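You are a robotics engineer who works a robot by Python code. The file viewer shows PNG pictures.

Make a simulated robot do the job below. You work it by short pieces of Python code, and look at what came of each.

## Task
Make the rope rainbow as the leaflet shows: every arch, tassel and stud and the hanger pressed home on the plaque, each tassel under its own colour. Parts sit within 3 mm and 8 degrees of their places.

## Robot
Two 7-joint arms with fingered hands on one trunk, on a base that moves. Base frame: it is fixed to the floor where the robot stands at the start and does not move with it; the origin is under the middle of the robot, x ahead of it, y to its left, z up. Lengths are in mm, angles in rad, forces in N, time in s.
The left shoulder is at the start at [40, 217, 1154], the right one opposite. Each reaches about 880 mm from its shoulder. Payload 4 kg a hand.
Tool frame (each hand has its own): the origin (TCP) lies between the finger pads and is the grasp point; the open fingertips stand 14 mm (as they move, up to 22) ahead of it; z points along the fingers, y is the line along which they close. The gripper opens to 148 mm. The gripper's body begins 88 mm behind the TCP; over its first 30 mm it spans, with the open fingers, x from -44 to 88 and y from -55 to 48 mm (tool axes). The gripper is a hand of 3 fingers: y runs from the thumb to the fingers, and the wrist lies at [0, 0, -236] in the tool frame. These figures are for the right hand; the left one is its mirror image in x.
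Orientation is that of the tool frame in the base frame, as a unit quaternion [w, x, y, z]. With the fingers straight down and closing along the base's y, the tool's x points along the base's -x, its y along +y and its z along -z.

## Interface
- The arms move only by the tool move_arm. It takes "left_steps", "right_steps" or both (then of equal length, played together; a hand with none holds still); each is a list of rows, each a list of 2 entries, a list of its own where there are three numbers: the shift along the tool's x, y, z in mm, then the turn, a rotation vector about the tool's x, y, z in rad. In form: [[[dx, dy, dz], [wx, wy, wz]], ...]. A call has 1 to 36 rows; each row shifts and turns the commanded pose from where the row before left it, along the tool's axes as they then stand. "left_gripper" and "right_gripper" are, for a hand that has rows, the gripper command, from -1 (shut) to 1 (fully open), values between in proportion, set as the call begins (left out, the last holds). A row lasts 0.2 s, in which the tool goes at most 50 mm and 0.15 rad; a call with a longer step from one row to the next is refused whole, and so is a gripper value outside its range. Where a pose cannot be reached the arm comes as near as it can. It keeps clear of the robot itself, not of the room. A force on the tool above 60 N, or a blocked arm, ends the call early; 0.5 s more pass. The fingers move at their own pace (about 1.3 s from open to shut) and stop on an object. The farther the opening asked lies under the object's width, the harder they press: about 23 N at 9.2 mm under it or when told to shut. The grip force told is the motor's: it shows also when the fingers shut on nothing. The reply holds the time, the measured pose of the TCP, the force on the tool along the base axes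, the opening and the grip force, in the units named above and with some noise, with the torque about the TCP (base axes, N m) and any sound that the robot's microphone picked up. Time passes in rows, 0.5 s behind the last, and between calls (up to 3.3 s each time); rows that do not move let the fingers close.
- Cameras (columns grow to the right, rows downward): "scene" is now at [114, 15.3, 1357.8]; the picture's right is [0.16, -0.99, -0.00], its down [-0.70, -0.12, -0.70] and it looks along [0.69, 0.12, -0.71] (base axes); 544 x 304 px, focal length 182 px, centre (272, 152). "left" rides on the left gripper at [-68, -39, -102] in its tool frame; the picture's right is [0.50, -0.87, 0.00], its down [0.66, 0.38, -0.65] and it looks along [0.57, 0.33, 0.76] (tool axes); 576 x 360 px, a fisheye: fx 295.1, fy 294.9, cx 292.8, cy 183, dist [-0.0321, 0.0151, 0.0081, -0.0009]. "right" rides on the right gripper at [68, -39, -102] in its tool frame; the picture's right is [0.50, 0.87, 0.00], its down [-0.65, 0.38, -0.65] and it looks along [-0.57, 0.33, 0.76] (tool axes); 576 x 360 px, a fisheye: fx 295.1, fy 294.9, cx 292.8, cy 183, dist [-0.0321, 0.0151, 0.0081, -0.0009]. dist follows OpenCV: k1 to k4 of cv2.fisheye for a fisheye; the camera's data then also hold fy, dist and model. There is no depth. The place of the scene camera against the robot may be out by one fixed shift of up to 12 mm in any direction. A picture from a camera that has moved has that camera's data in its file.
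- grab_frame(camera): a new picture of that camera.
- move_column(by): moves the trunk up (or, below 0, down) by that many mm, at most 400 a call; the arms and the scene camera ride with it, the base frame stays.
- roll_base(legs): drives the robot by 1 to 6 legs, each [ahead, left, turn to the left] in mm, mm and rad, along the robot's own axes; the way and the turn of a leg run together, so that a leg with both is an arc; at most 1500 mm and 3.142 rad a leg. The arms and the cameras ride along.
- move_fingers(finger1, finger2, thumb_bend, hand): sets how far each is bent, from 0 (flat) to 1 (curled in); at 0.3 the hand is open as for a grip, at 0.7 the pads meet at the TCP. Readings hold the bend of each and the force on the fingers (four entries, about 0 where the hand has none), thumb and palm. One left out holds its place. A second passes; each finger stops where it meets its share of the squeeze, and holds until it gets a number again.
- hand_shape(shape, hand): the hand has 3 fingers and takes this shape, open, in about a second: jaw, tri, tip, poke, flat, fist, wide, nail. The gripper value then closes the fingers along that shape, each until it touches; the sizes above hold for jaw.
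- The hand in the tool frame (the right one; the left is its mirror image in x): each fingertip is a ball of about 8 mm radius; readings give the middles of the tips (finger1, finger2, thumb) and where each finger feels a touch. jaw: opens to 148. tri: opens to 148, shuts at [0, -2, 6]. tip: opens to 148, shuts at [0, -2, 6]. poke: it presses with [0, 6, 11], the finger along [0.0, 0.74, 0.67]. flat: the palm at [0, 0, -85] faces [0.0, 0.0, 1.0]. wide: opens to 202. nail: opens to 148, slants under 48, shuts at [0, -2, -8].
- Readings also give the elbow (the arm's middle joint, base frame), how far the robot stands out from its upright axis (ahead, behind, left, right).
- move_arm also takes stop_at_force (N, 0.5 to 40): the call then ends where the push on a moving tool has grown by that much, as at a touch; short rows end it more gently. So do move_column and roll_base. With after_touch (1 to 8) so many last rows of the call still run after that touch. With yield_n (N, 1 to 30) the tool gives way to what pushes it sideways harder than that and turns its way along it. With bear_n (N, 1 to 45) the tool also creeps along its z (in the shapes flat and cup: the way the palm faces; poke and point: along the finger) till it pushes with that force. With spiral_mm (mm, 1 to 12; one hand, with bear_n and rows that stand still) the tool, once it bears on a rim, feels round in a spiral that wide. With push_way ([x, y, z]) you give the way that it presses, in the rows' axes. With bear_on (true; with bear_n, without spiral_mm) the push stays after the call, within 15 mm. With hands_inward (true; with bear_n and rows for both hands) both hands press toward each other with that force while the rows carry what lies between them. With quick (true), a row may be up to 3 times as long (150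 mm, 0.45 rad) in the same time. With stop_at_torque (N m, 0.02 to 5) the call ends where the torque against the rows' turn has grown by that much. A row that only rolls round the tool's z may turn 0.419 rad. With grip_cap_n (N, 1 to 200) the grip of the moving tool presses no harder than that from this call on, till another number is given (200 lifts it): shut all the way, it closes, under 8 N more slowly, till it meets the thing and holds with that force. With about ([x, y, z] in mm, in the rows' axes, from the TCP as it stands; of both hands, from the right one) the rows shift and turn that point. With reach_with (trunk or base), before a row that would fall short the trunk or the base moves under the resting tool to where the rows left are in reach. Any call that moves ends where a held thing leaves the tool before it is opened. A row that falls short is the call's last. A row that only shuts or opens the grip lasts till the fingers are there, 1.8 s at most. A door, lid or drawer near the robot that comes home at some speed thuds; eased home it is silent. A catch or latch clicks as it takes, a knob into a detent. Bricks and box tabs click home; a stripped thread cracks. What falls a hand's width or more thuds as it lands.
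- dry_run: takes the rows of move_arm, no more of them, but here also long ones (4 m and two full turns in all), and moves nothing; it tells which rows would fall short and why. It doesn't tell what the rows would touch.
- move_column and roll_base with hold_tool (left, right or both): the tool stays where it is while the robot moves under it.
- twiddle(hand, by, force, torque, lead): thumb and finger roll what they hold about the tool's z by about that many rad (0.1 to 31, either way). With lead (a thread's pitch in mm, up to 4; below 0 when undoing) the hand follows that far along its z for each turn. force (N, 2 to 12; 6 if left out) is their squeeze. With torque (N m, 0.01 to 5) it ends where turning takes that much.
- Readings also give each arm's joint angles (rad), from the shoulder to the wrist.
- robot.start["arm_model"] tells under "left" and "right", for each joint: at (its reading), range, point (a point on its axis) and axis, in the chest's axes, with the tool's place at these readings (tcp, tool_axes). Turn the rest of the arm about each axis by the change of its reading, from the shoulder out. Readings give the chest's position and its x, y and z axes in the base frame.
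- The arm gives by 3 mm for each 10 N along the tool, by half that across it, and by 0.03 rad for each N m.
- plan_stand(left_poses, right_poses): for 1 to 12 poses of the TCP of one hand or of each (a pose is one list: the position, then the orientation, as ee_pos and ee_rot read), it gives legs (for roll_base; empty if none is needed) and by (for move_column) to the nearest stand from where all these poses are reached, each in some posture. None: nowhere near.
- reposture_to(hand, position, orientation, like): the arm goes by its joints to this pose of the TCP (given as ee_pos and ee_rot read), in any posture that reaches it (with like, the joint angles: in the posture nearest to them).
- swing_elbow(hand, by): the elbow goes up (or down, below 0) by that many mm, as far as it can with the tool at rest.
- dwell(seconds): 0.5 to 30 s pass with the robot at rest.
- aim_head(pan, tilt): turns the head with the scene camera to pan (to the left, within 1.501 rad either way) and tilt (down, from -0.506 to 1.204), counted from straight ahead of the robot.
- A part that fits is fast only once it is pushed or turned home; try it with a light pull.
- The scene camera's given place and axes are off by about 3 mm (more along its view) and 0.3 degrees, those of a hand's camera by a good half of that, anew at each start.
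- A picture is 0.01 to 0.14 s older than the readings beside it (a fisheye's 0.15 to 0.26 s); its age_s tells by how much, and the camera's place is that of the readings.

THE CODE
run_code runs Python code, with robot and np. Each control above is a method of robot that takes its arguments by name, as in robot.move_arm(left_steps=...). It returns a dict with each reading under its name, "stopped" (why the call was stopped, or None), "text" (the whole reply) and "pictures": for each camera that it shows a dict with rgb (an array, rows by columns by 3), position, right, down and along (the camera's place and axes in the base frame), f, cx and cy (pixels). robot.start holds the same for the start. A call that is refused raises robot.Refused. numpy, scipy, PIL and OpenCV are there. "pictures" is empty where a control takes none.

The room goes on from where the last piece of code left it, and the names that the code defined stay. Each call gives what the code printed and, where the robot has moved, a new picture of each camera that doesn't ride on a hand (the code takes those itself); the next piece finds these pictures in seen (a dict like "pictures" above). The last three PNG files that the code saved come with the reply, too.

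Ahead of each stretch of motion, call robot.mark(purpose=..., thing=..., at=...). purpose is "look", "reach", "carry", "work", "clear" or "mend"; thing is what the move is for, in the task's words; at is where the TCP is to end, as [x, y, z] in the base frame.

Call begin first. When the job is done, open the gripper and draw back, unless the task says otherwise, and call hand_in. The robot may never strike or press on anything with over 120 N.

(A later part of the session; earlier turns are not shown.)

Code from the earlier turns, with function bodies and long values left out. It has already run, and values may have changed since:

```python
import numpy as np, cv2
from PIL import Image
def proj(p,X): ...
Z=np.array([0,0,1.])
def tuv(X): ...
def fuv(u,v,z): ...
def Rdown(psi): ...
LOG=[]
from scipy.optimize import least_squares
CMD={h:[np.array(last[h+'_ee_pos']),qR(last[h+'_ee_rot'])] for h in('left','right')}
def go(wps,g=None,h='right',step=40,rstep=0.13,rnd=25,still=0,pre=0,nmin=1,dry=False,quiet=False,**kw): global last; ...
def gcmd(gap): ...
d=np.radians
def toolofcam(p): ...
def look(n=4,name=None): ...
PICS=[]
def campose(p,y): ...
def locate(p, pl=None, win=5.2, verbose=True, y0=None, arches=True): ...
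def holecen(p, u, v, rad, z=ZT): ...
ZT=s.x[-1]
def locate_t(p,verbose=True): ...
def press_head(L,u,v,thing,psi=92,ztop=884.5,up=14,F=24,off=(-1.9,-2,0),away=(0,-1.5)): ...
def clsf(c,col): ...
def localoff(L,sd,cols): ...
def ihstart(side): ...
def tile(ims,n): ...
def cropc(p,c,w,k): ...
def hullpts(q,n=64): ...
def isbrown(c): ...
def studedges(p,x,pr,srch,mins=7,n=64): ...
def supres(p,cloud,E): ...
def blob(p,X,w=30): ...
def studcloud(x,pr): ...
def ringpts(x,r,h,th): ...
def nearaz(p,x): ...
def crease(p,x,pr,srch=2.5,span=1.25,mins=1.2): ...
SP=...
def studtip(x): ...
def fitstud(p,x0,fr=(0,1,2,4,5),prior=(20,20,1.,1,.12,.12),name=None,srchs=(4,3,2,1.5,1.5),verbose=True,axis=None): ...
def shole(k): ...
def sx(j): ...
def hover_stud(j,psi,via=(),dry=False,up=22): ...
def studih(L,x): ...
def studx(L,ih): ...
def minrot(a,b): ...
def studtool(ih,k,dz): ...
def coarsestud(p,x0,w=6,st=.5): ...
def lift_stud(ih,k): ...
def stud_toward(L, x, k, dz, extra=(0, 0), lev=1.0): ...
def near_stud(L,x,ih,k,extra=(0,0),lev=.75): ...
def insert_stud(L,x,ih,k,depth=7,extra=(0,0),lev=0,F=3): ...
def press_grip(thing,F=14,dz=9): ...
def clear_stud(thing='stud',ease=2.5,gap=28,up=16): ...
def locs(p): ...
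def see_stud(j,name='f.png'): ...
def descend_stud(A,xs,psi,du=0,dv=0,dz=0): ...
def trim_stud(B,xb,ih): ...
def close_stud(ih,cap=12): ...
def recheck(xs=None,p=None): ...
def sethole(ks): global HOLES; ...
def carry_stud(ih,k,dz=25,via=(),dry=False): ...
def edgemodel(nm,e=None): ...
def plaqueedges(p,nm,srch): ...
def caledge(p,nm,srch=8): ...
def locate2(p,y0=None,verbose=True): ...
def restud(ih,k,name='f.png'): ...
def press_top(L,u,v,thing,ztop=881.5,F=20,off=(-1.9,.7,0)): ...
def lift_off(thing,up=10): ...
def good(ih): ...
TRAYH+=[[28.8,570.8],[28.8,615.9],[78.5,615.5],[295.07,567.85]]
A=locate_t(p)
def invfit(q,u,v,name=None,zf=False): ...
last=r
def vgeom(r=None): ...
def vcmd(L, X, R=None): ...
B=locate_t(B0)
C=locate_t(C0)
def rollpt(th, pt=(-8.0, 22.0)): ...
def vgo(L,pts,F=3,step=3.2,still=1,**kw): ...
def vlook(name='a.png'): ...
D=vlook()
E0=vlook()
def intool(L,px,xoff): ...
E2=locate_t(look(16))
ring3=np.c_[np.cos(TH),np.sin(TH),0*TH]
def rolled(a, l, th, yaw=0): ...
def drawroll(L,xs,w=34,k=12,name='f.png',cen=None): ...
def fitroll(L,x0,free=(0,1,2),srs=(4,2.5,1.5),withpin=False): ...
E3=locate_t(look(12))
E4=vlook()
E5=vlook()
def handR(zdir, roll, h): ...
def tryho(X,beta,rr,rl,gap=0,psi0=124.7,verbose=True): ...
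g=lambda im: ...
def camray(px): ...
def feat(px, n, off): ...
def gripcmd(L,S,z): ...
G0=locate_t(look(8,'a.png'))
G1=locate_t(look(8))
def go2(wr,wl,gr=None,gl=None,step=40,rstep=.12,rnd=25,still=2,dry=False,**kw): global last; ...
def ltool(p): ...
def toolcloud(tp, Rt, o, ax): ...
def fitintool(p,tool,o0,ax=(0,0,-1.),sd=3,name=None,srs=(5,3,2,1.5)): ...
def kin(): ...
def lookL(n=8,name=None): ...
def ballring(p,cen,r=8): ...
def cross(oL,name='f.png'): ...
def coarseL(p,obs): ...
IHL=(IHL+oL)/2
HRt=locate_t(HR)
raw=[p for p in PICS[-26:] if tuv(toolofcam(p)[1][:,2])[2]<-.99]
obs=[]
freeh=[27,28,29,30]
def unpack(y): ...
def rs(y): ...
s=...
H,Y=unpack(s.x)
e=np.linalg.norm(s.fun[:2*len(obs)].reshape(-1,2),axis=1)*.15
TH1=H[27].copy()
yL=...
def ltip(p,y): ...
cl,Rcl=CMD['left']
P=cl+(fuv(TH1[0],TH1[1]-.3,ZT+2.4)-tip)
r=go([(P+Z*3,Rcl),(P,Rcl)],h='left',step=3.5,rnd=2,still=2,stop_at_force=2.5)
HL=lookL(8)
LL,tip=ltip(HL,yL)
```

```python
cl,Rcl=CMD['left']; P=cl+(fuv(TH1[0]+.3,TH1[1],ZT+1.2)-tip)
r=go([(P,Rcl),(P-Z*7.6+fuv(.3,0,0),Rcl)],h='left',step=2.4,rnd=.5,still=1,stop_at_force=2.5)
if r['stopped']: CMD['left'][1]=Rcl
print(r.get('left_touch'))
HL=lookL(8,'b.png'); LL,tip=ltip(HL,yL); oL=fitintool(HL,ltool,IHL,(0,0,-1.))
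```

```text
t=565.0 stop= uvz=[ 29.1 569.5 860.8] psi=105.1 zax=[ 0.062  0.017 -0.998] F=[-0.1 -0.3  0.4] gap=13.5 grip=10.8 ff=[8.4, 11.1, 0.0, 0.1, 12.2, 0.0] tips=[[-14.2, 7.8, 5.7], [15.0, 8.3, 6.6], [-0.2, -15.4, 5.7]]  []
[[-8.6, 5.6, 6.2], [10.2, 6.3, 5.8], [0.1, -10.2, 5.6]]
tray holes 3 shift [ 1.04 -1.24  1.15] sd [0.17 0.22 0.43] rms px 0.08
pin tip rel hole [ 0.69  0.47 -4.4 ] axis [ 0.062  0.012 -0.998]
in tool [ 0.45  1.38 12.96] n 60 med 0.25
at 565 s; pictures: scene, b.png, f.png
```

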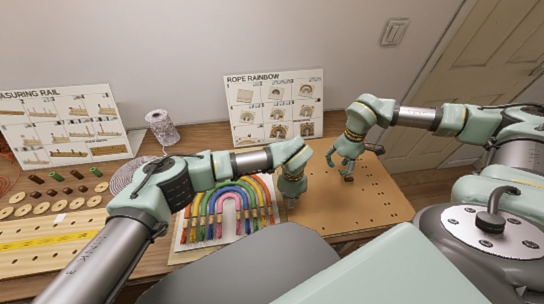

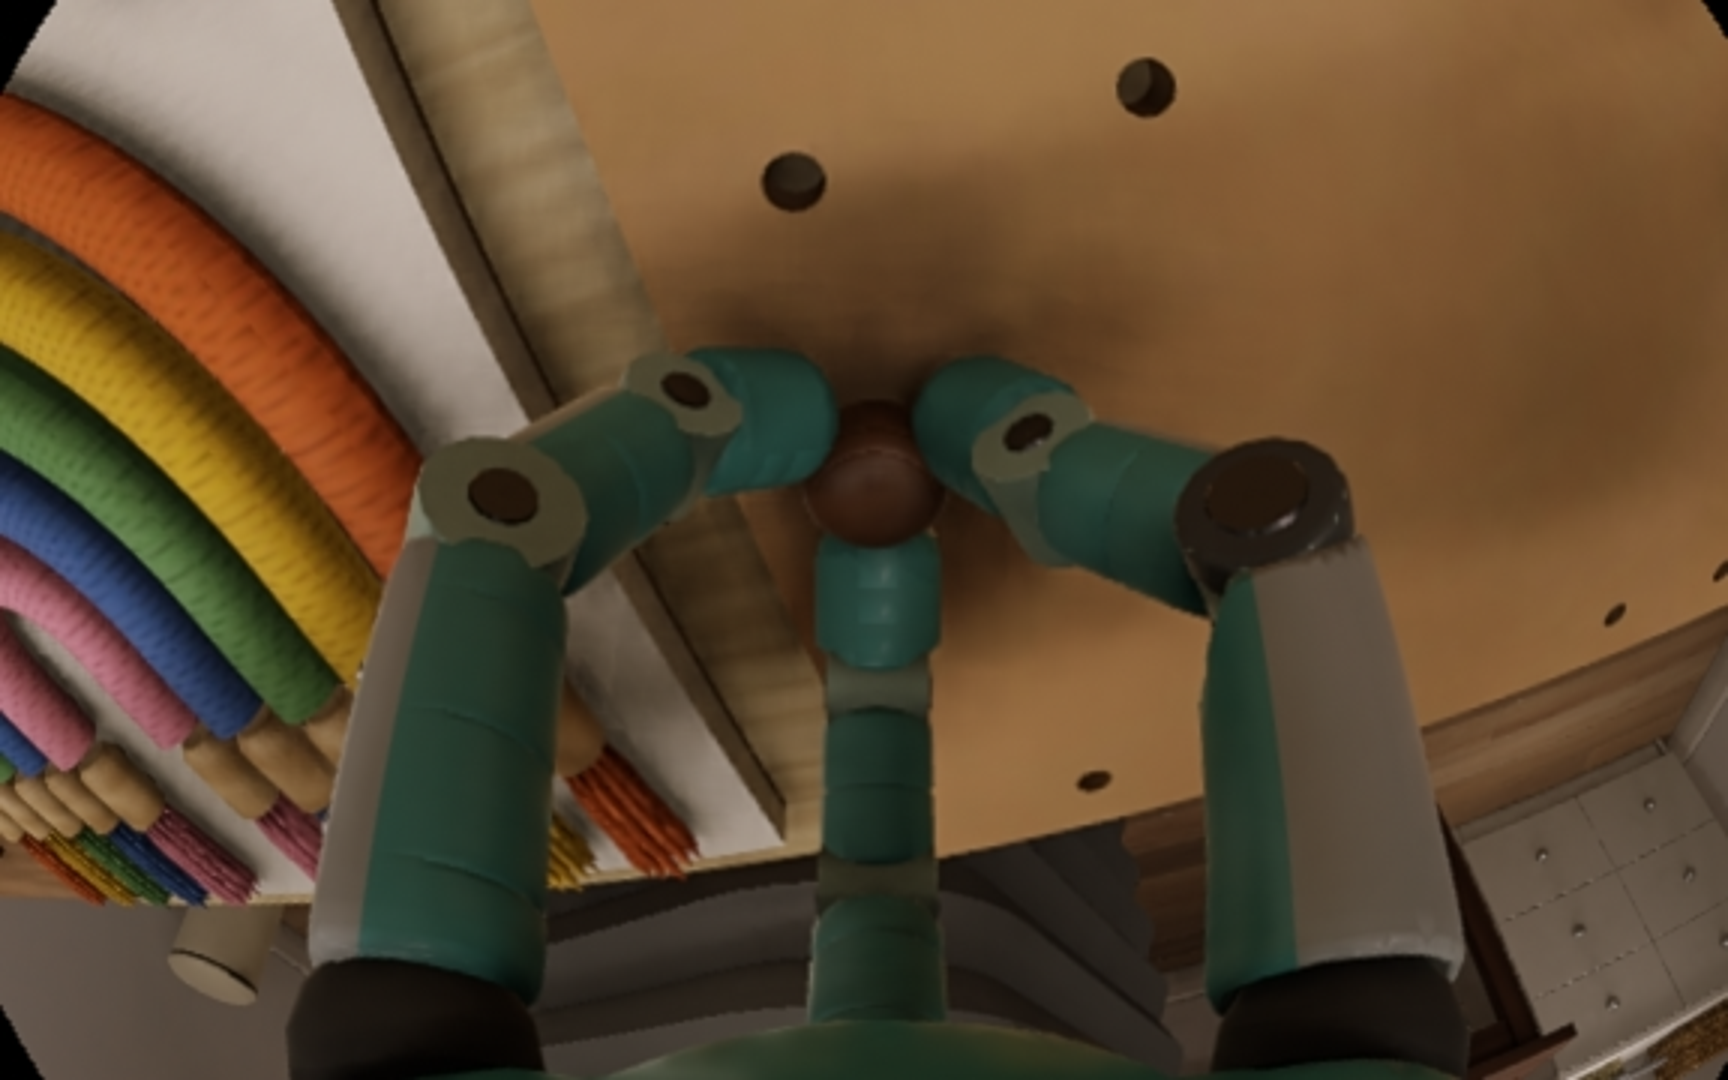

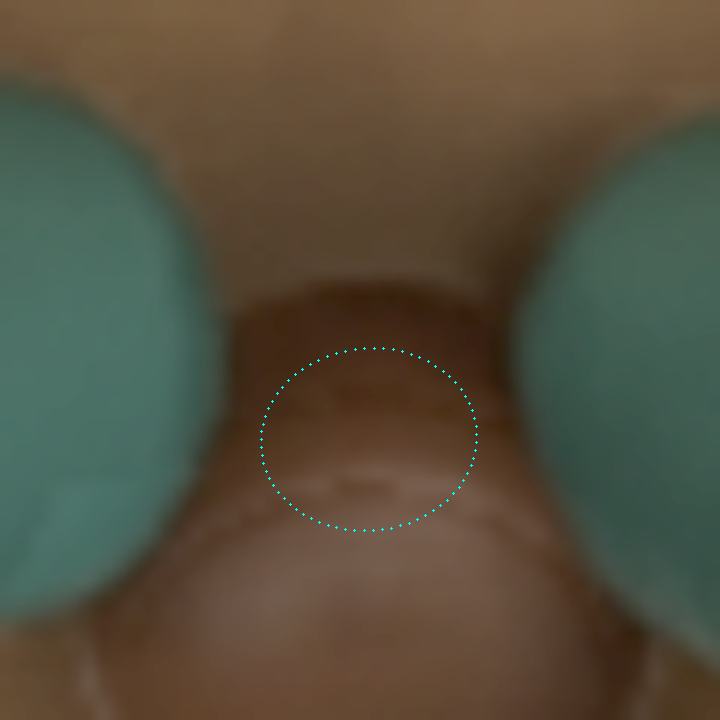

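```python
cl,Rcl=CMD['left']
r=go([(cl-Z*2.2,Rcl)],h='left',step=2.4,stop_at_force=2.5)
if r['stopped']: CMD['left'][1]=Rcl
cl,Rcl=CMD['left']; robot.mark(purpose='clear',thing='stud',at=(cl+Z*25).tolist())
r=go([(cl+Z*25,Rcl)],h='left',g=gcmd(34),pre=2,step=10)
HL=lookL(8,'b.png'); LL=locate_t(campose(HL,yL))
xs=fitstud(LL,coarsestud(LL,np.array([*TH1,ZT,0,0,0.])),fr=(0,1,2),prior=(20,20,1,1,1,1),name='f.png'); print(xs.round(2))
```

```text
t=566.1 stop=stopped in row 1 (left hand): the force on the tool changed by as much uvz=[ 27.8 568.6 858.9] psi=105.1 zax=[ 0.06   0.015 -0.998] F=[-0.2 -0.7  1.3] gap=13.6 grip=12.1 ff=[10.4, 13.1, 0.0, 0.0, 13.6, 0.0] tips=[[-14.2, 7.8, 5.7], [15.0, 8.3, 6.6], [-0.2, -15.4, 5.7]]  []
t=568.6 stop= uvz=[ 28.6 568.6 884.4] psi=105.0 zax=[ 0.062  0.014 -0.998] F=[ 0.8 -0.6 -0.1] gap=34.0 grip=0.0 ff=[0.1, 0.0, 0.0, 0.0, 0.0, 0.0] tips=[[-22.2, 13.0, 6.4], [21.5, 12.8, 5.9], [0.3, -24.4, 5.2]]  []
tray holes 5 shift [ 1.57 -0.61 -0.03] sd [0.2  0.16 0.28] rms px 0.09
stud [ 27.06 568.76 837.11] tilt [0. 0.] sd [0. 0.] tip [ 27.06 568.76 827.11] sd [0.05 0.18 0.34] n 96 0 med px 0.18
[ 27.06 568.76 837.11   0.     0.     0.  ]
at 569 s; pictures: scene, b.png, f.png
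```

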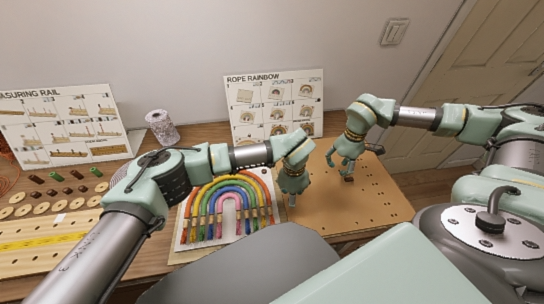

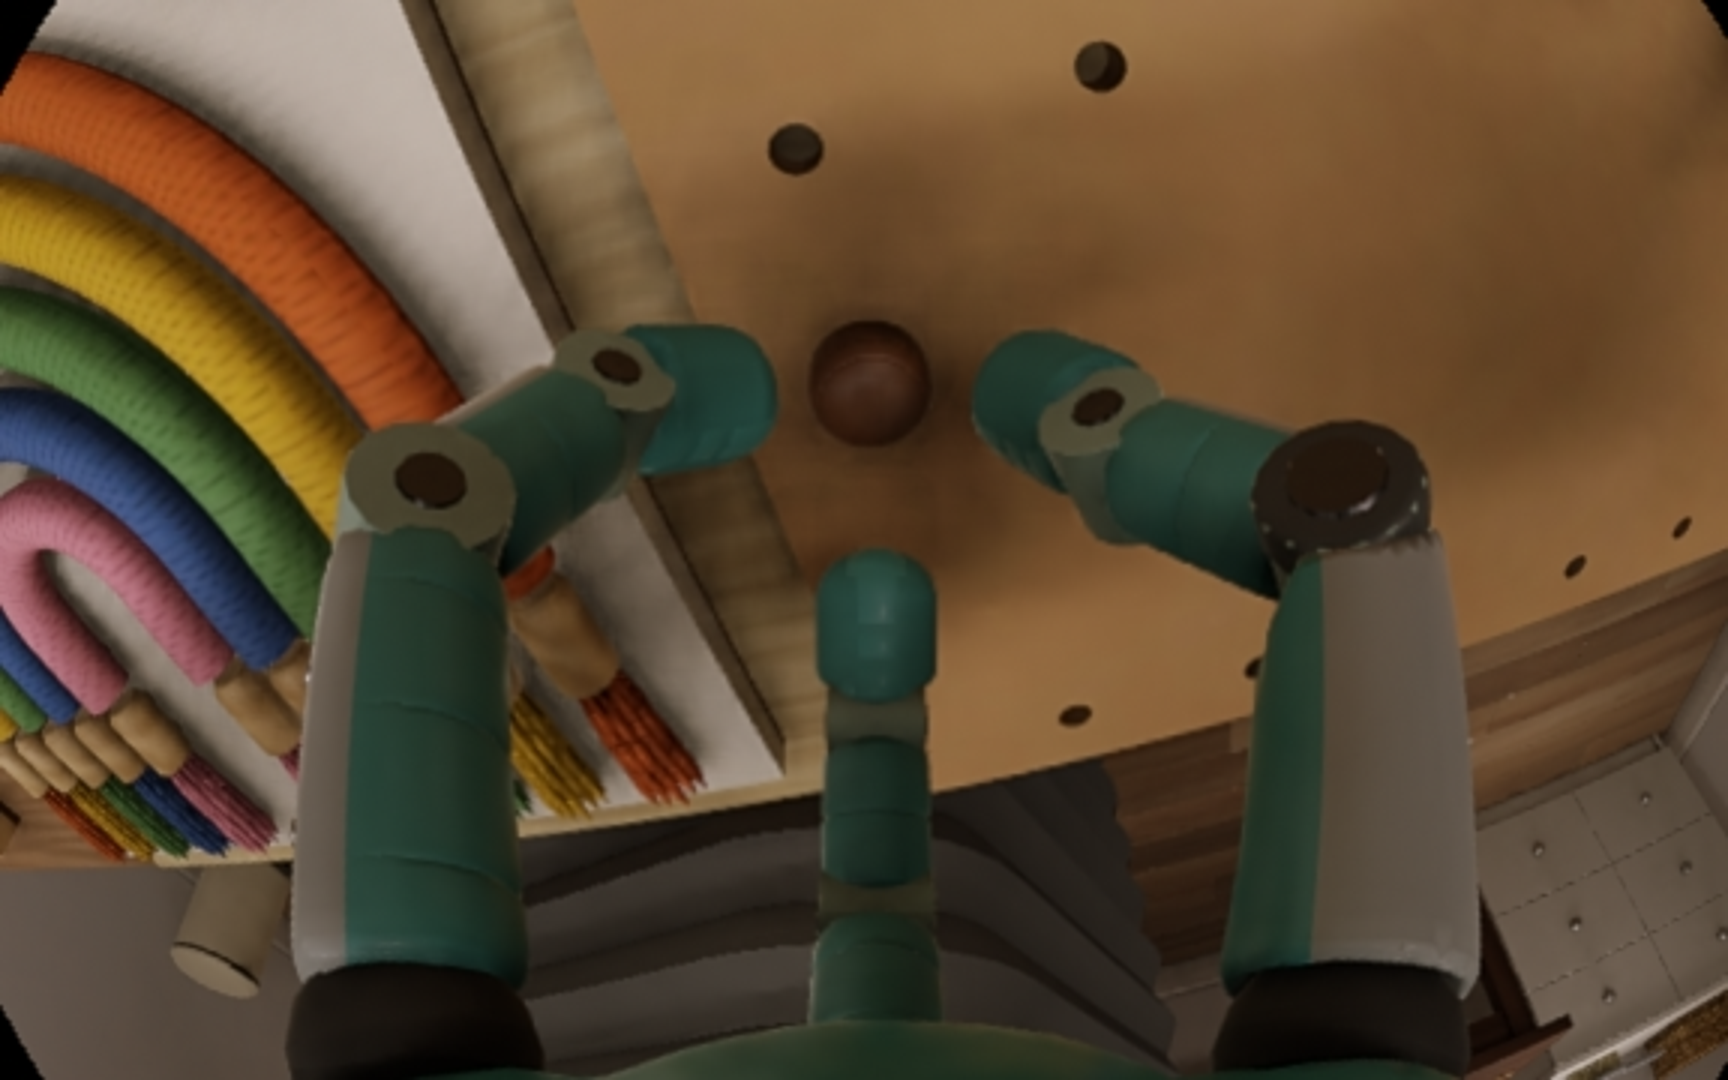

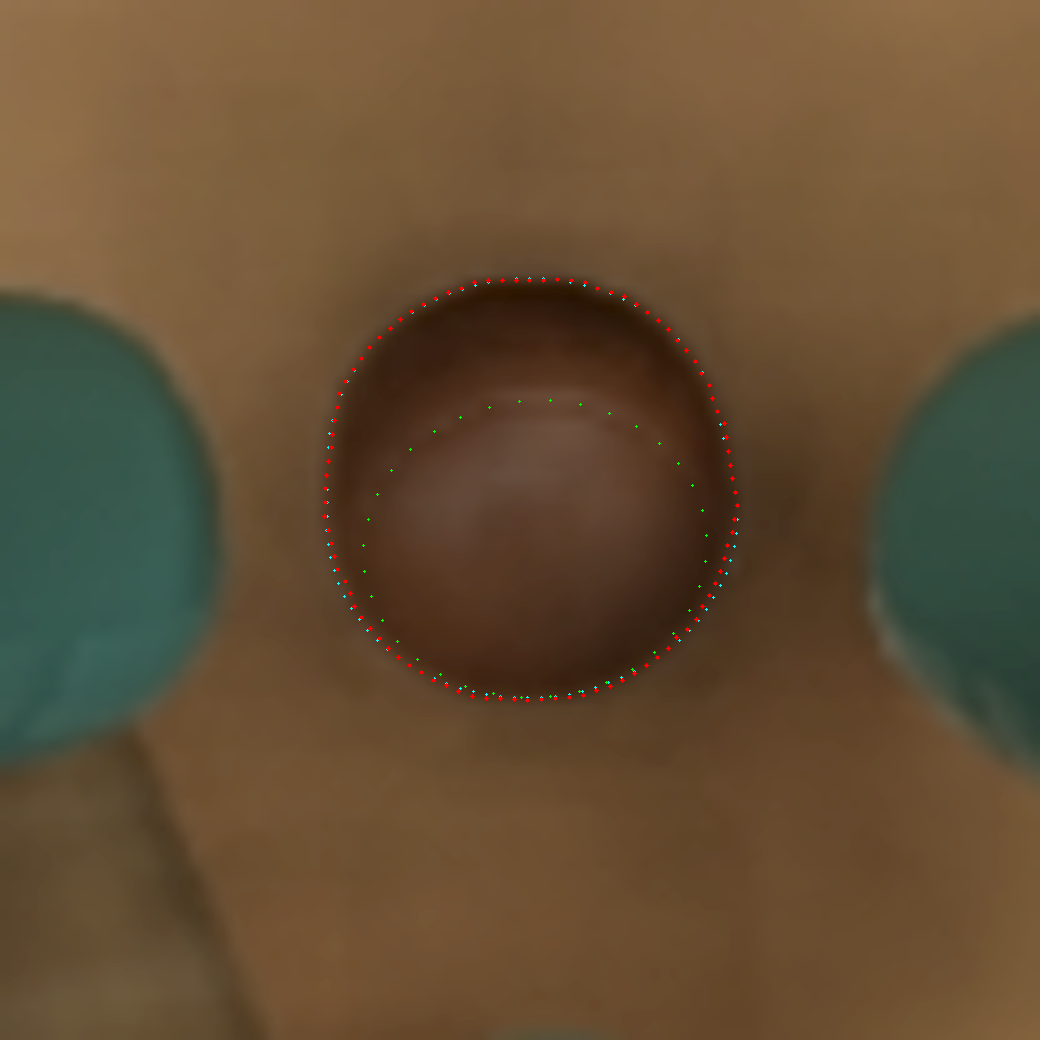

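```python
SP[3]=[27.1,569.3]; IHS=np.array([-2.3,1.7,20.5]); TRAYH_ALL=list(TRAYH); TRAYH=[h for i,h in enumerate(TRAYH_ALL) if i!=27]
R=Rdown(d(120)); P=fuv(*SP[3],ZT)-R@IHS; cl,Rcl=CMD['left']; c,Rc=CMD['right']
WL=[(cl+fuv(-15,-3,60),Rcl),(fuv(-436,473,1190),Rdown(d(107)))]
WR=[(fuv(70,585,905),R),(P+Z*32,R),(P+Z*19,R)]
a_=go2(WR,WL,dry=True,step=40,rnd=22)
if robot.dry_run(**a_)['text'].startswith('every'):
    robot.mark(purpose='reach',thing='stud',at=P.tolist())
    r=go2(WR,WL,gl=1,step=40,rnd=22,still=2)
    A=locate_t(look(8,'a.png')); xs=fitstud(A,coarsestud(A,sx(3)),fr=(0,1,2),prior=(20,20,1,1,1,1),name='f.png')
```

```text
16 every row is in reach
left fingertips at the last pose, as now bent (base frame): [[328.0, 581.0, 1185.0], [291.0, 556.0, 1185.0], [331.0, 537.0, 1185.0]]
right fingertips at the last pose, as now bent (base frame): [[529.0, 139.0, 871.0], [557.0, 170.0, 871.0], [570.0, 129.0, 871.0]]
t=573.4 stop= uvz=[ 27.2 570.5 877.8] psi=120.0 zax=[ 0.002  0.002 -1.   ] F=[ 0.  -1.2  0.2] gap=34.6 grip=0.0 ff=[0.0, 0.0, 0.0, 0.0, 0.1, 0.1] tips=[[20.9, 11.4, 6.1], [-21.5, 12.5, 6.0], [-0.9, -24.7, 5.8]]  []
t=573.4 stop= uvz=[-433.1  472.3 1193.2] psi=107.0 zax=[ 0.004 -0.002 -1.   ] F=[-0.   0.6  0.2] gap=146.5 grip=0.2 ff=[0.0, 0.0, 0.0, 0.0, 0.0, 0.0] tips=[[-71.2, 41.5, 6.6], [70.9, 41.5, 6.1], [0.4, -81.3, 4.5]]  []
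cam-tool [ 28.5 570.7 877.3] -meas [ 1.2  0.2 -0.5] -cmd [-1.3  2.6 -0.9] rot-cmd [ 0.0019 -0.0031 -0.0012]
tray holes 3 shift [-1.34 -1.05 -0.15] sd [0.42 0.36 0.51] rms px 0.31
stud [ 26.59 569.45 837.67] tilt [0. 0.] sd [0. 0.] tip [ 26.59 569.45 827.67] sd [0.17 0.1  0.33] n 92 0 med px 0.17
at 573 s; pictures: scene, a.png, f.png
```

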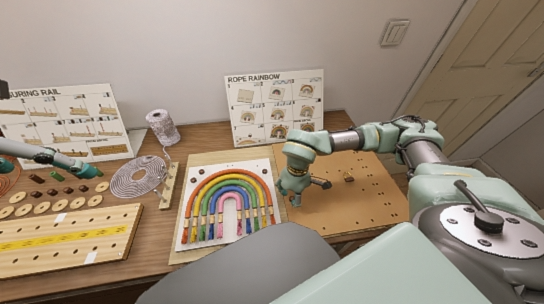

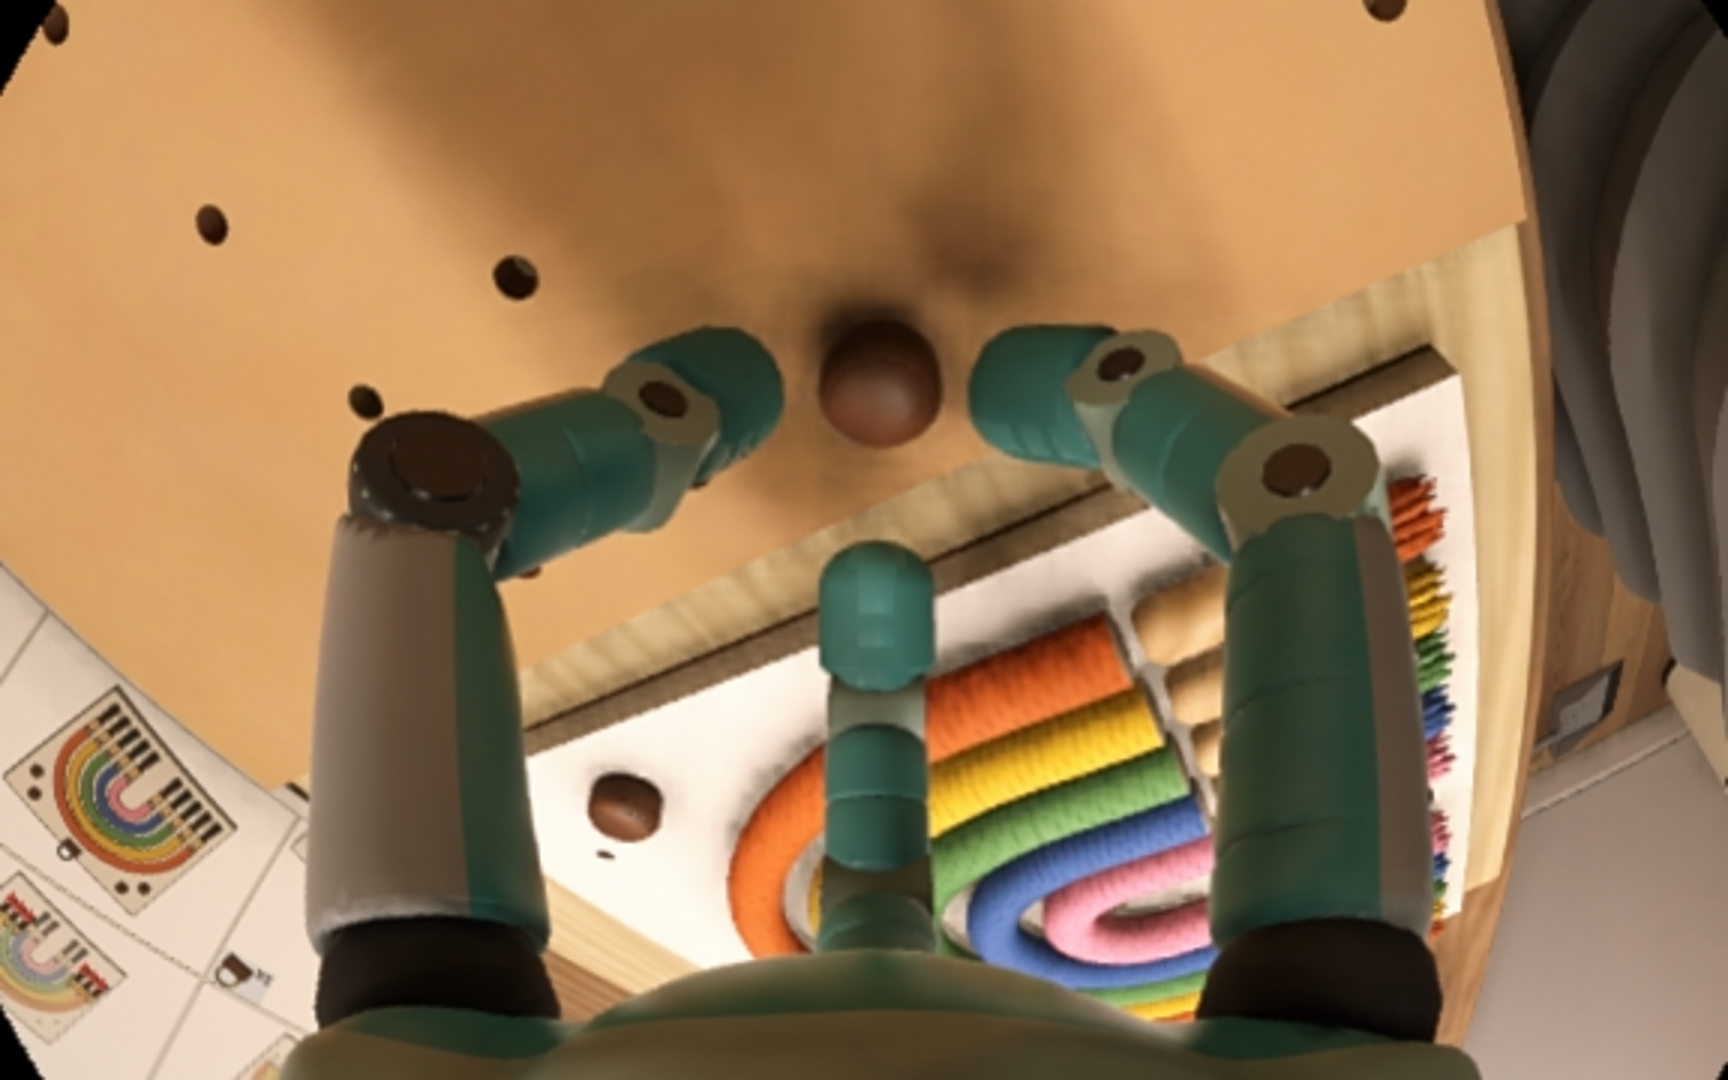

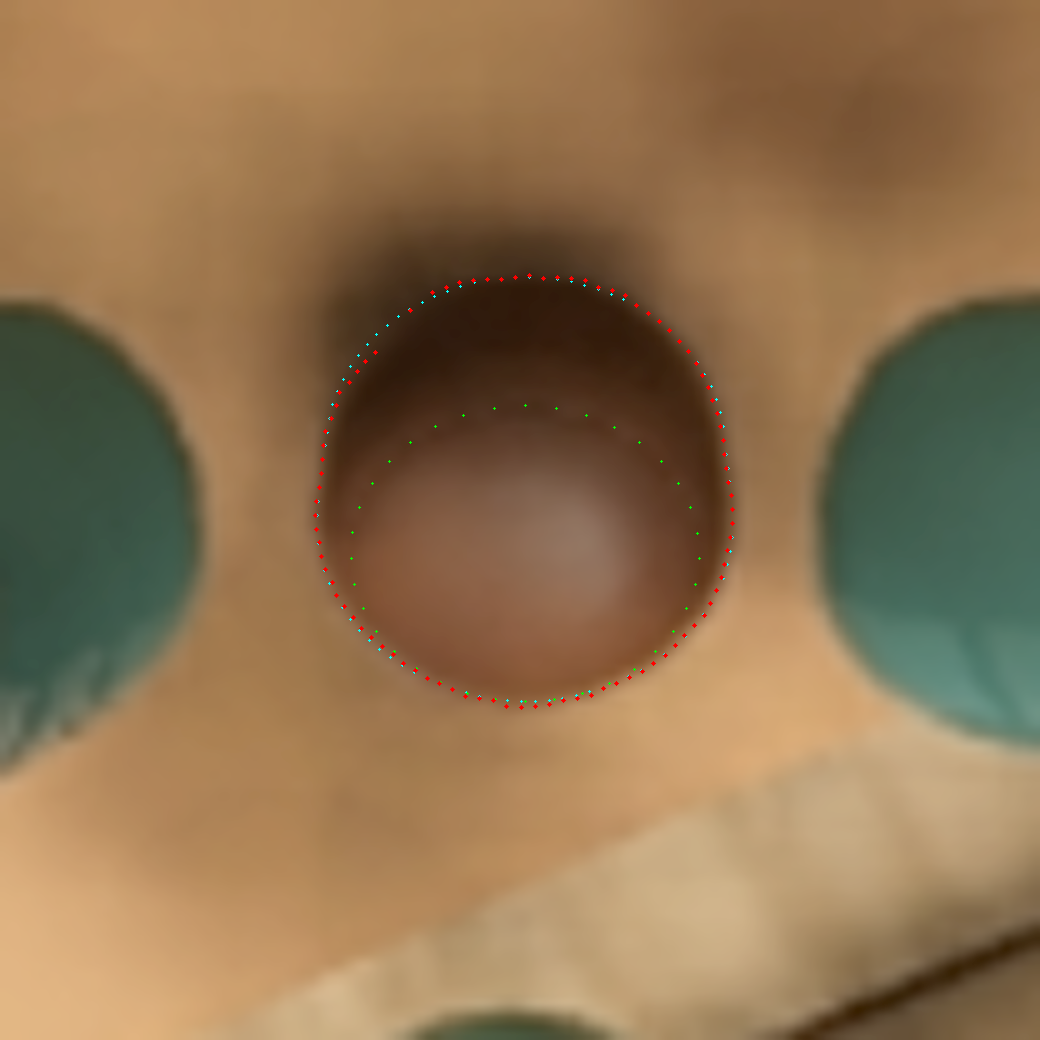

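```python
B,xb,ih=descend_stud(A,xs,120,0,0,-.3); print(last.get('right_touch'))
```

```text
t=575.0 stop= uvz=[ 30.1 569.8 859. ] psi=120.0 zax=[ 0.004  0.    -1.   ] F=[ 0.3 -0.1  0.4] gap=34.6 grip=0.1 ff=[0.1, 0.1, 0.0, 0.1, 0.0, 0.1] tips=[[20.9, 11.4, 6.1], [-21.5, 12.5, 6.0], [-0.9, -24.7, 5.8]]  []
cam-tool [ 31.4 569.5 858.1] -meas [ 1.2 -0.3 -0.9] -cmd [-0.5  2.6 -0.7] rot-cmd [ 0.0016 -0.0033 -0.0011]
stud [ 27.84 569.49 837.69] tilt [0. 0.] sd [0. 0.] tip [ 27.84 569.49 827.69] sd [0.17 0.09 0.28] n 81 0 med px 0.19
in hand [-1.76  3.08 20.45] want [-2.3  1.7 20.5]
None
at 575 s; pictures: scene, f.png
```

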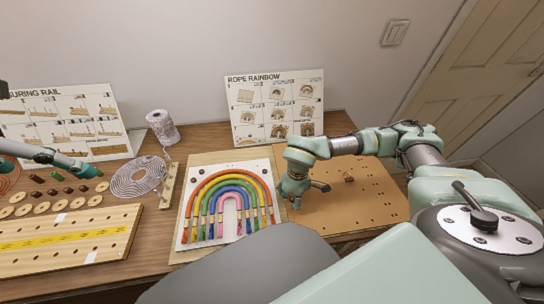

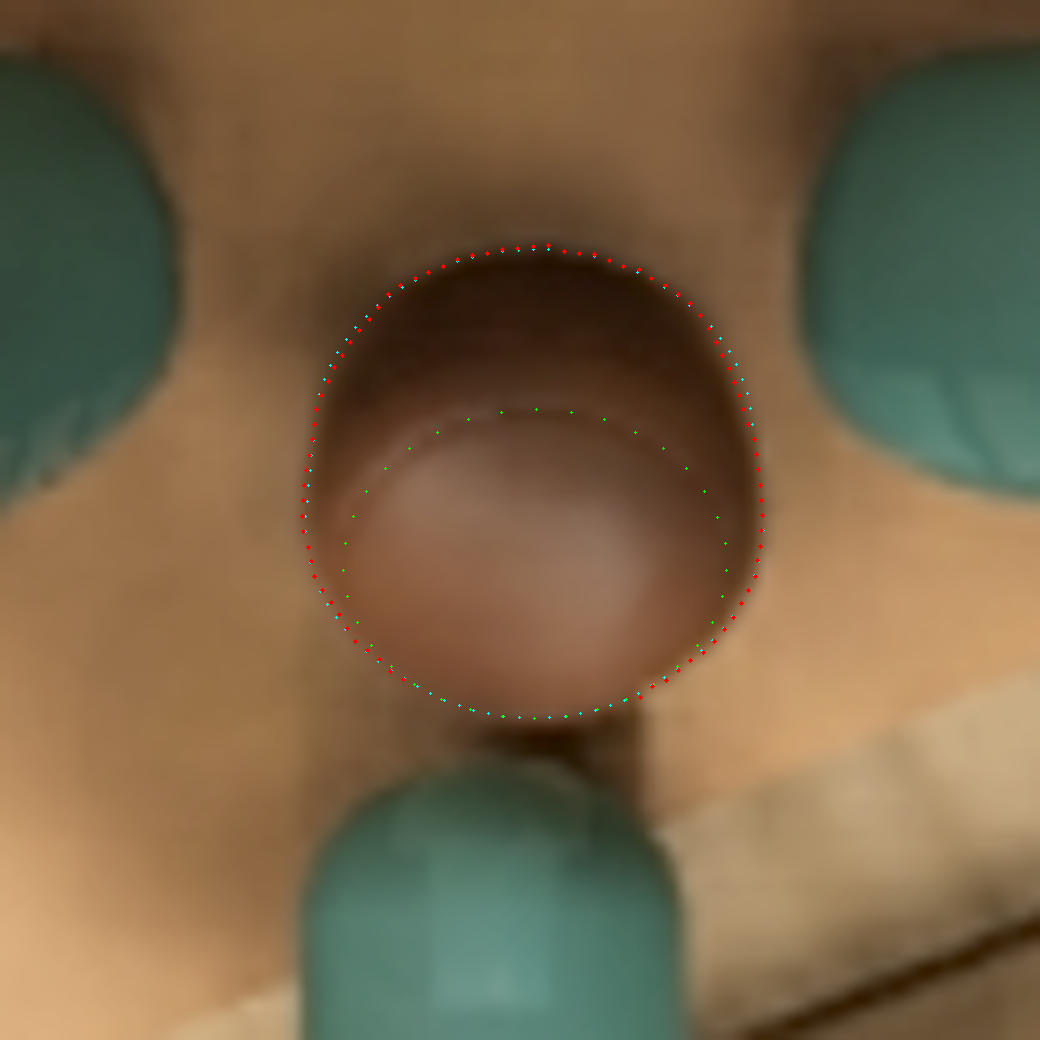

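```python
close_stud(ih,cap=12)
C=look(8); xc=fitstud(C,studx(C,(IHS,np.array([0,0,-1.]))),prior=(20,20,.5,1,.04,.04),name='f.png'); IH=studih(C,xc); print(IH[0].round(2),np.degrees(IH[1][:2]).round(1))
print([(r_['clock'],r_['right_finger_gap'],r_.get('right_touch')) for r_ in LOG if 11<r_.get('right_grip_force',0)<13 and r_['right_finger_gap']>8 and r_['clock'] in (472.5,497.1,516.1,517.5)])
```

```text
t=577.0 stop= uvz=[ 30.  569.8 859.1] psi=120.0 zax=[ 0.002  0.002 -1.   ] F=[-0.6  0.1  0.4] gap=18.8 grip=11.9 ff=[10.4, 10.6, 0.0, 0.1, 9.2, 0.0] tips=[[14.7, 8.8, 6.7], [-15.7, 8.1, 5.0], [0.5, -13.5, 4.6]]  []
[[10.4, 5.7, 6.0], [-9.7, 6.8, 5.8], [-1.4, -9.0, 6.0]] [0.66, 0.65, 0.65]
cam-tool [ 31.2 569.6 858.2] -meas [ 1.3 -0.3 -0.9] -cmd [-0.7  2.7 -0.7] rot-cmd [ 0.0019 -0.0029 -0.0009]
stud [ 25.65 570.83 835.5 ] tilt [-0.   1.6] sd [1.3 1. ] tip [ 25.38 570.82 825.5 ] sd [0.93 0.67 0.96] n 20 8 med px 0.1
[-3.89  4.21 22.68] [ 0.8 -1.4]
[(472.5, 19.7, [[9.8, 5.8, 4.8], [-7.6, 4.9, 6.0], [0.0, -11.0, 4.6]]), (497.1, 17.7, [[10.3, 6.1, 6.4], [-8.2, 4.6, 5.7], [0.0, -9.9, 7.1]]), (516.1, 20.6, [[7.7, 5.4, 4.7], [-11.7, 5.5, 7.4], [-1.1, -10.7, 7.6]]), (517.5, 20.6, [[8.4, 5.3, 5.1], [-11.5, 4.5, 7.3], [-1.4, -11.2, 7.6]])]
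at 577 s; pictures: scene, f.png
```

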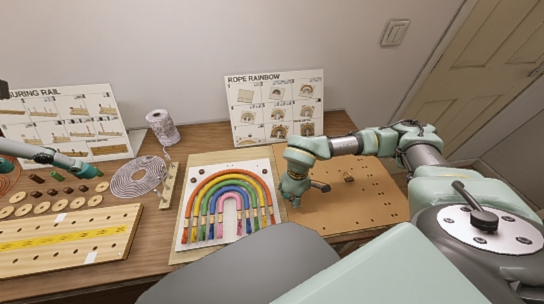

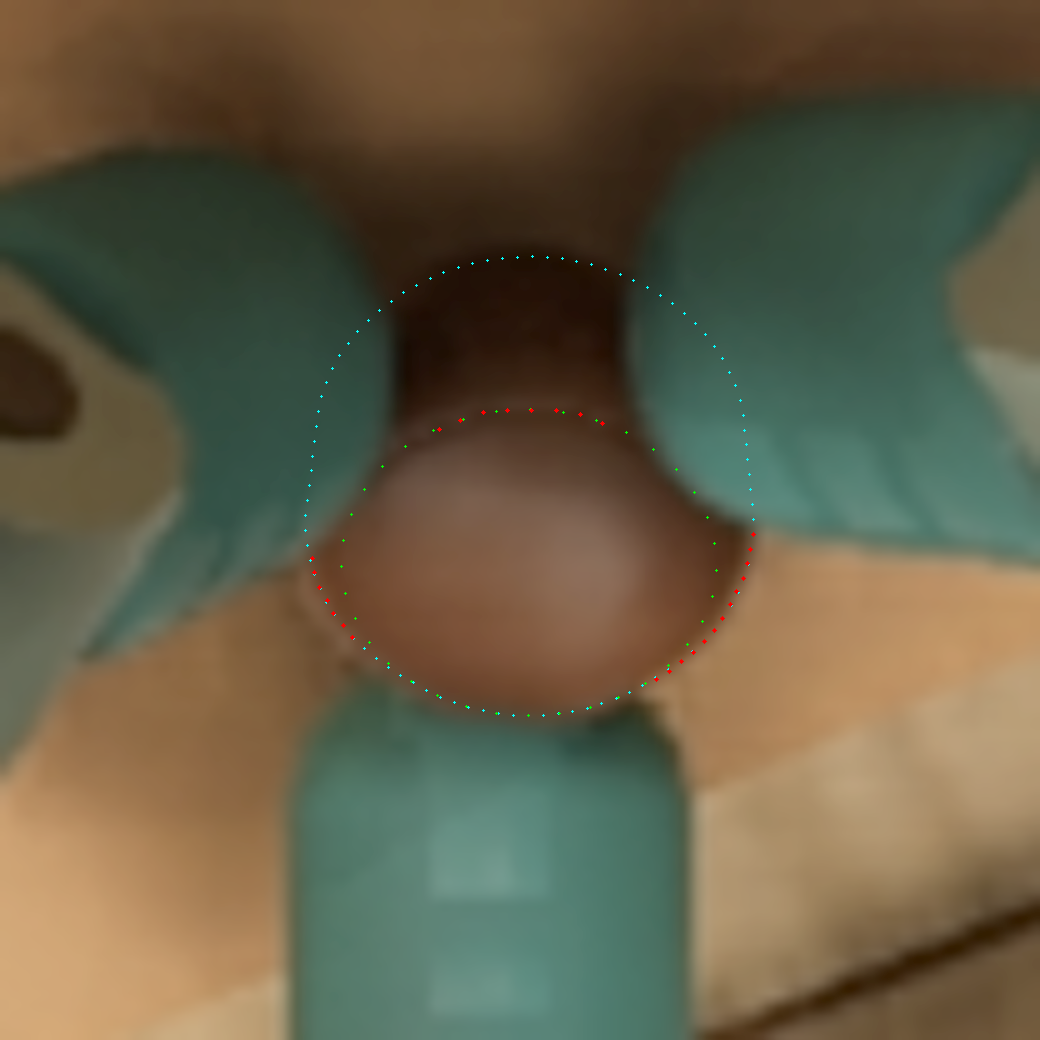

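```python
IH=(np.array([-2.0,2.6,20.45]),np.array([0,0,-1.]))
r=lift_stud(IH,'R2')
if not r['stopped'] and r['right_finger_gap']>15:
    P,R=studtool(IH,'R2',24); c,Rc=CMD['right']
    r=go([(c+fuv(-6,10,20),Rc),(P+fuv(8,-10,10),R),(P,R)],step=24,rnd=16,still=3); print(r.get('right_touch'))
    La=locate(look(8,'a.png')); xA=fitstud(La,coarsestud(La,studx(La,IH),3),prior=(20,20,.3,1,.04,.04),name='f.png'); IH2=studih(La,xA); print('in hand',IH2[0].round(2),np.degrees(IH2[1][:2]).round(1),'off',tuv(studtip(xA)-shole('R2')).round(2))
```

```text
t=578.3 stop= uvz=[ 30.6 570.3 873.6] psi=120.0 zax=[ 0.002  0.002 -1.   ] F=[ 0.3 -0.3 -0.2] gap=18.9 grip=11.9 ff=[11.5, 11.7, 0.1, 0.0, 9.1, 0.0] tips=[[14.3, 8.7, 4.9], [-15.7, 8.1, 5.0], [0.5, -13.5, 4.6]]  []
[[9.0, 6.4, 4.5], [-10.5, 6.4, 6.0], [-0.8, -9.5, 5.4]]
t=581.0 stop= uvz=[-73.4 736.9 886.1] psi=120.1 zax=[ 0.004  0.002 -1.   ] F=[-0.1  0.1  0.7] gap=18.9 grip=12.2 ff=[11.7, 12.2, 0.1, 0.0, 7.9, 0.0] tips=[[14.3, 8.7, 4.9], [-14.9, 9.0, 5.0], [0.5, -13.5, 4.6]]  []
[[9.2, 7.5, 4.9], [-9.8, 6.9, 6.1], [-1.1, -8.8, 5.6]]
cam-tool [-73.3 737.3 885.6] -meas [ 0.1  0.3 -0.5] -cmd [-0.7  1.6 -0.8] rot-cmd [ 0.0018 -0.0032 -0.0005]
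locate holes 3 arch pts [149, 209, 232, 174, 191] shift [0.99 1.94 0.4 ] rot [-0.0007  0.0029  0.002 ] sd [0.28 0.22 0.3 ] med px 0.21
stud [-76.53 739.47 865.98] tilt [-1.3 -0.4] sd [1.1 0.7] tip [-76.46 739.23 855.98] sd [0.28 0.31 0.3 ] n 40 8 med px 0.08
in hand [-2.34  3.11 20.14] [-1.4 -0.4] off [-0.59  3.19 14.08]
at 581 s; pictures: scene, a.png, f.png
```

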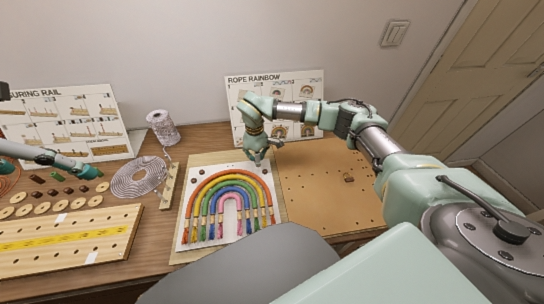

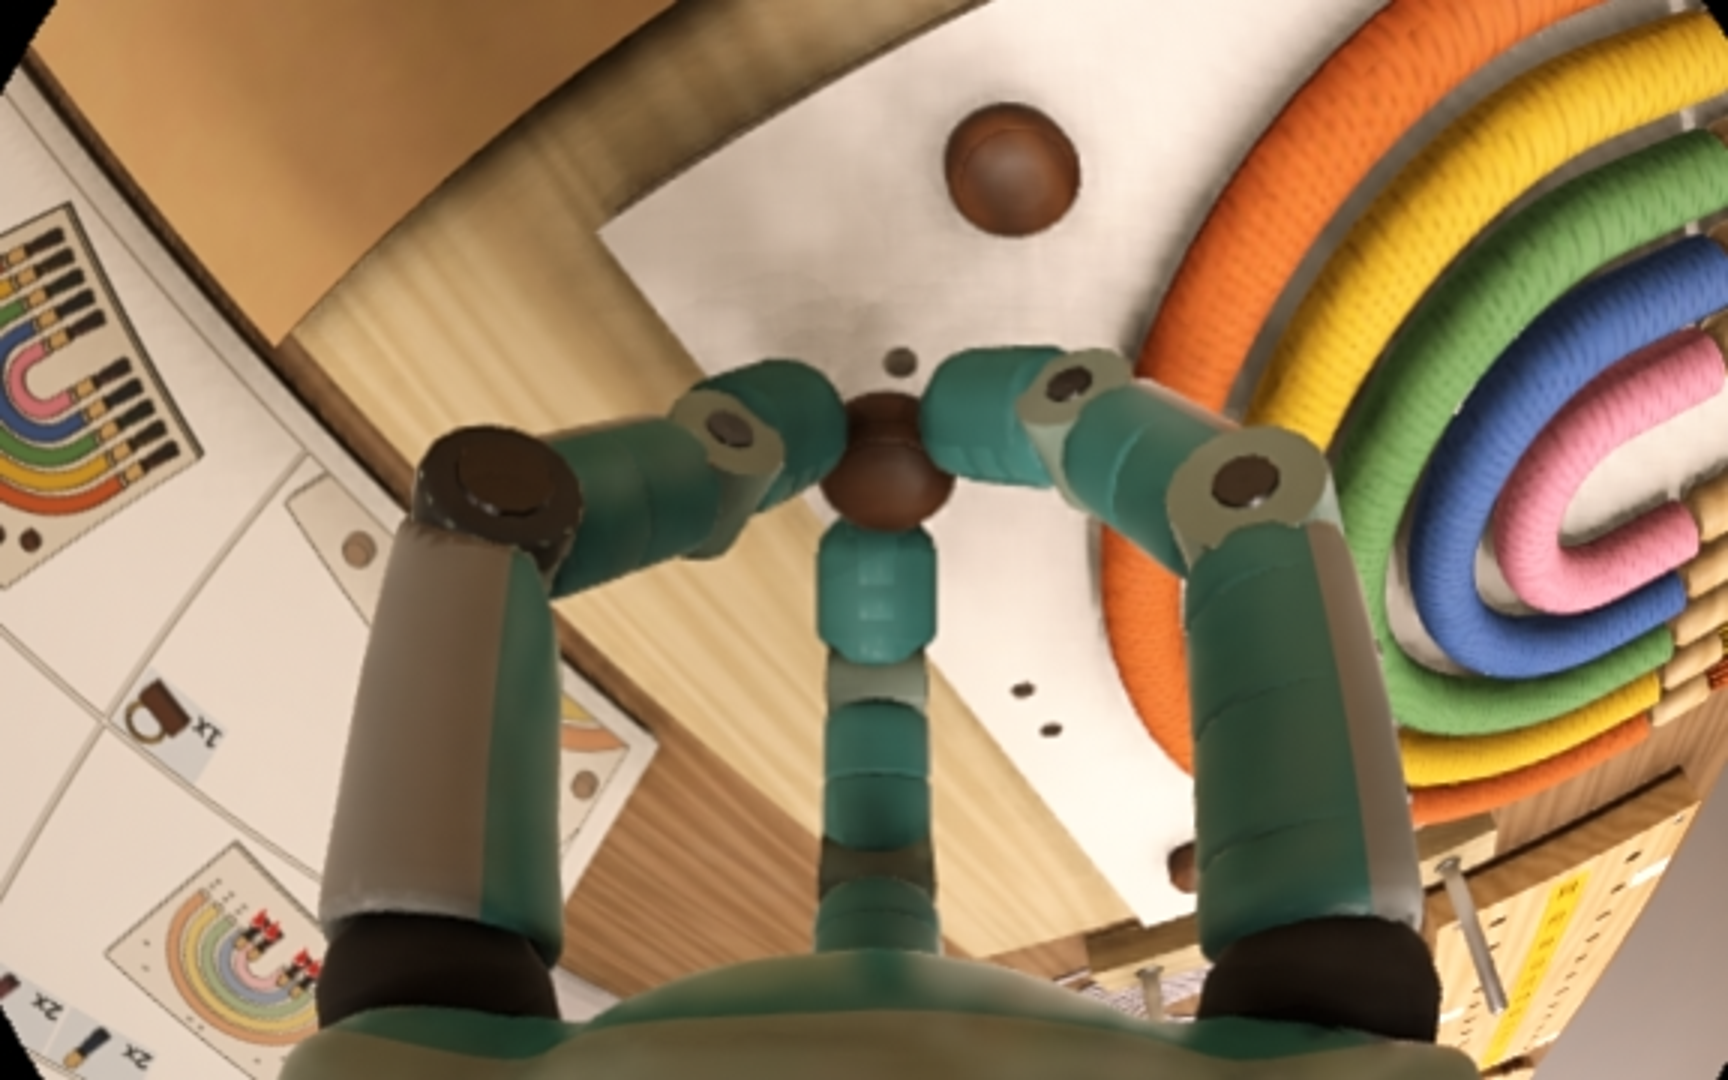

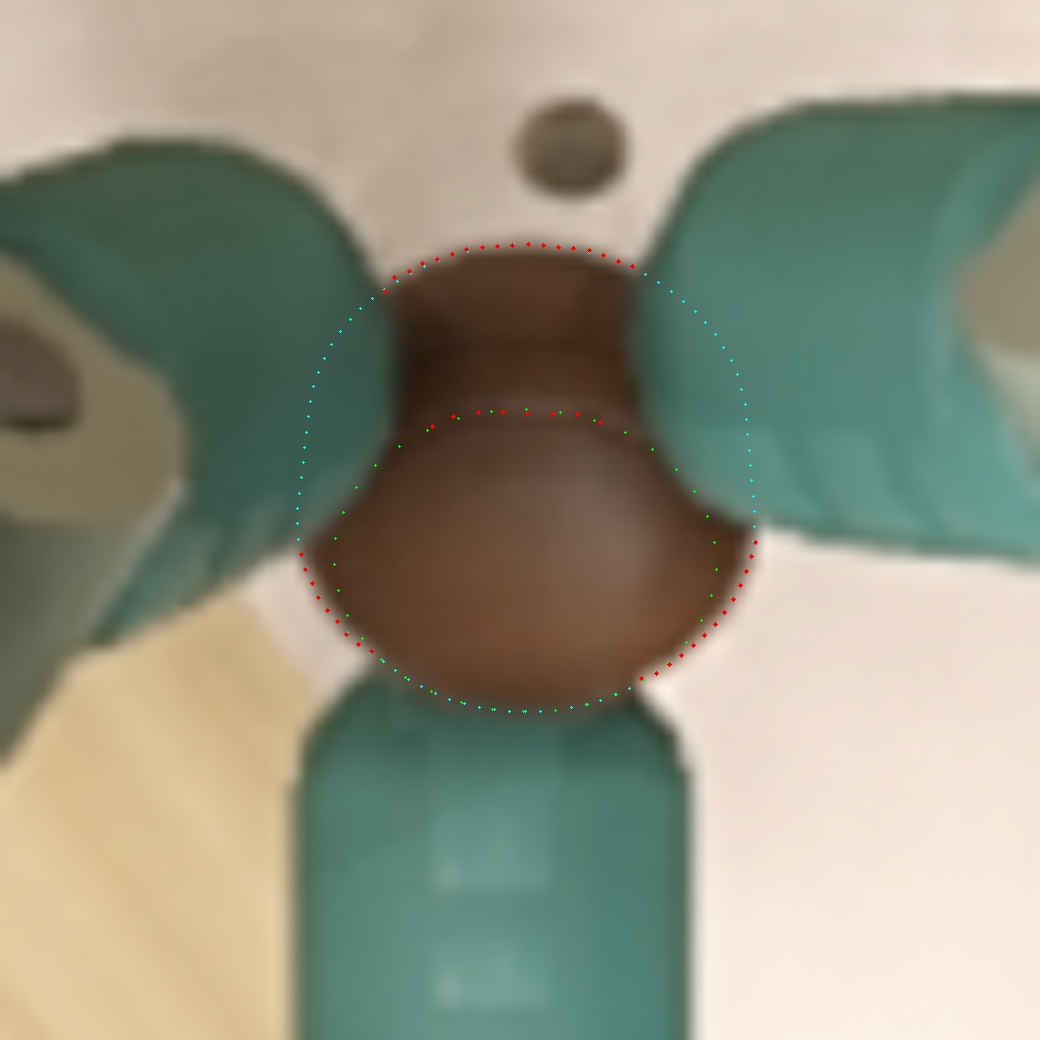

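```python
Lb,xB,IH2=near_stud(La,xA,IH2,'R2',extra=(-.9,.2),lev=.5)
```

```text
t=582.4 stop= uvz=[-74.  733.7 874.7] psi=120.0 zax=[-0.003  0.01  -1.   ] F=[ 0.3  0.1 -1.3] gap=18.9 grip=12.0 ff=[12.3, 12.3, 0.0, 0.0, 7.4, 0.1] tips=[[14.3, 8.7, 4.9], [-14.9, 9.0, 5.0], [0.5, -13.5, 4.6]]  []
cam-tool [-75.4 734.3 874. ] -meas [-1.4  0.6 -0.7] -cmd [-2.6  2.  -0.8] rot-cmd [ 0.0005  0.0014 -0.0015]
locate2 holes 2 arch [126, 184, 227, 165, 211] edges [16, 23] shift [ 2.13  1.98 -0.1 ] rot [-0.0017  0.0021  0.0046] sd [0.25 0.14 0.17]
stud [-77.7  736.28 853.91] tilt [-0.9 -0.3] sd [0.6 0.5] tip [-77.65 736.12 843.91] sd [0.18 0.18 0.14] n 36 8 med px 0.13
in hand [-2.21  3.22 20.13] [-1.7 -0.1] off [-1.78  0.08  2.01]
at 582 s; pictures: scene, f.png
```

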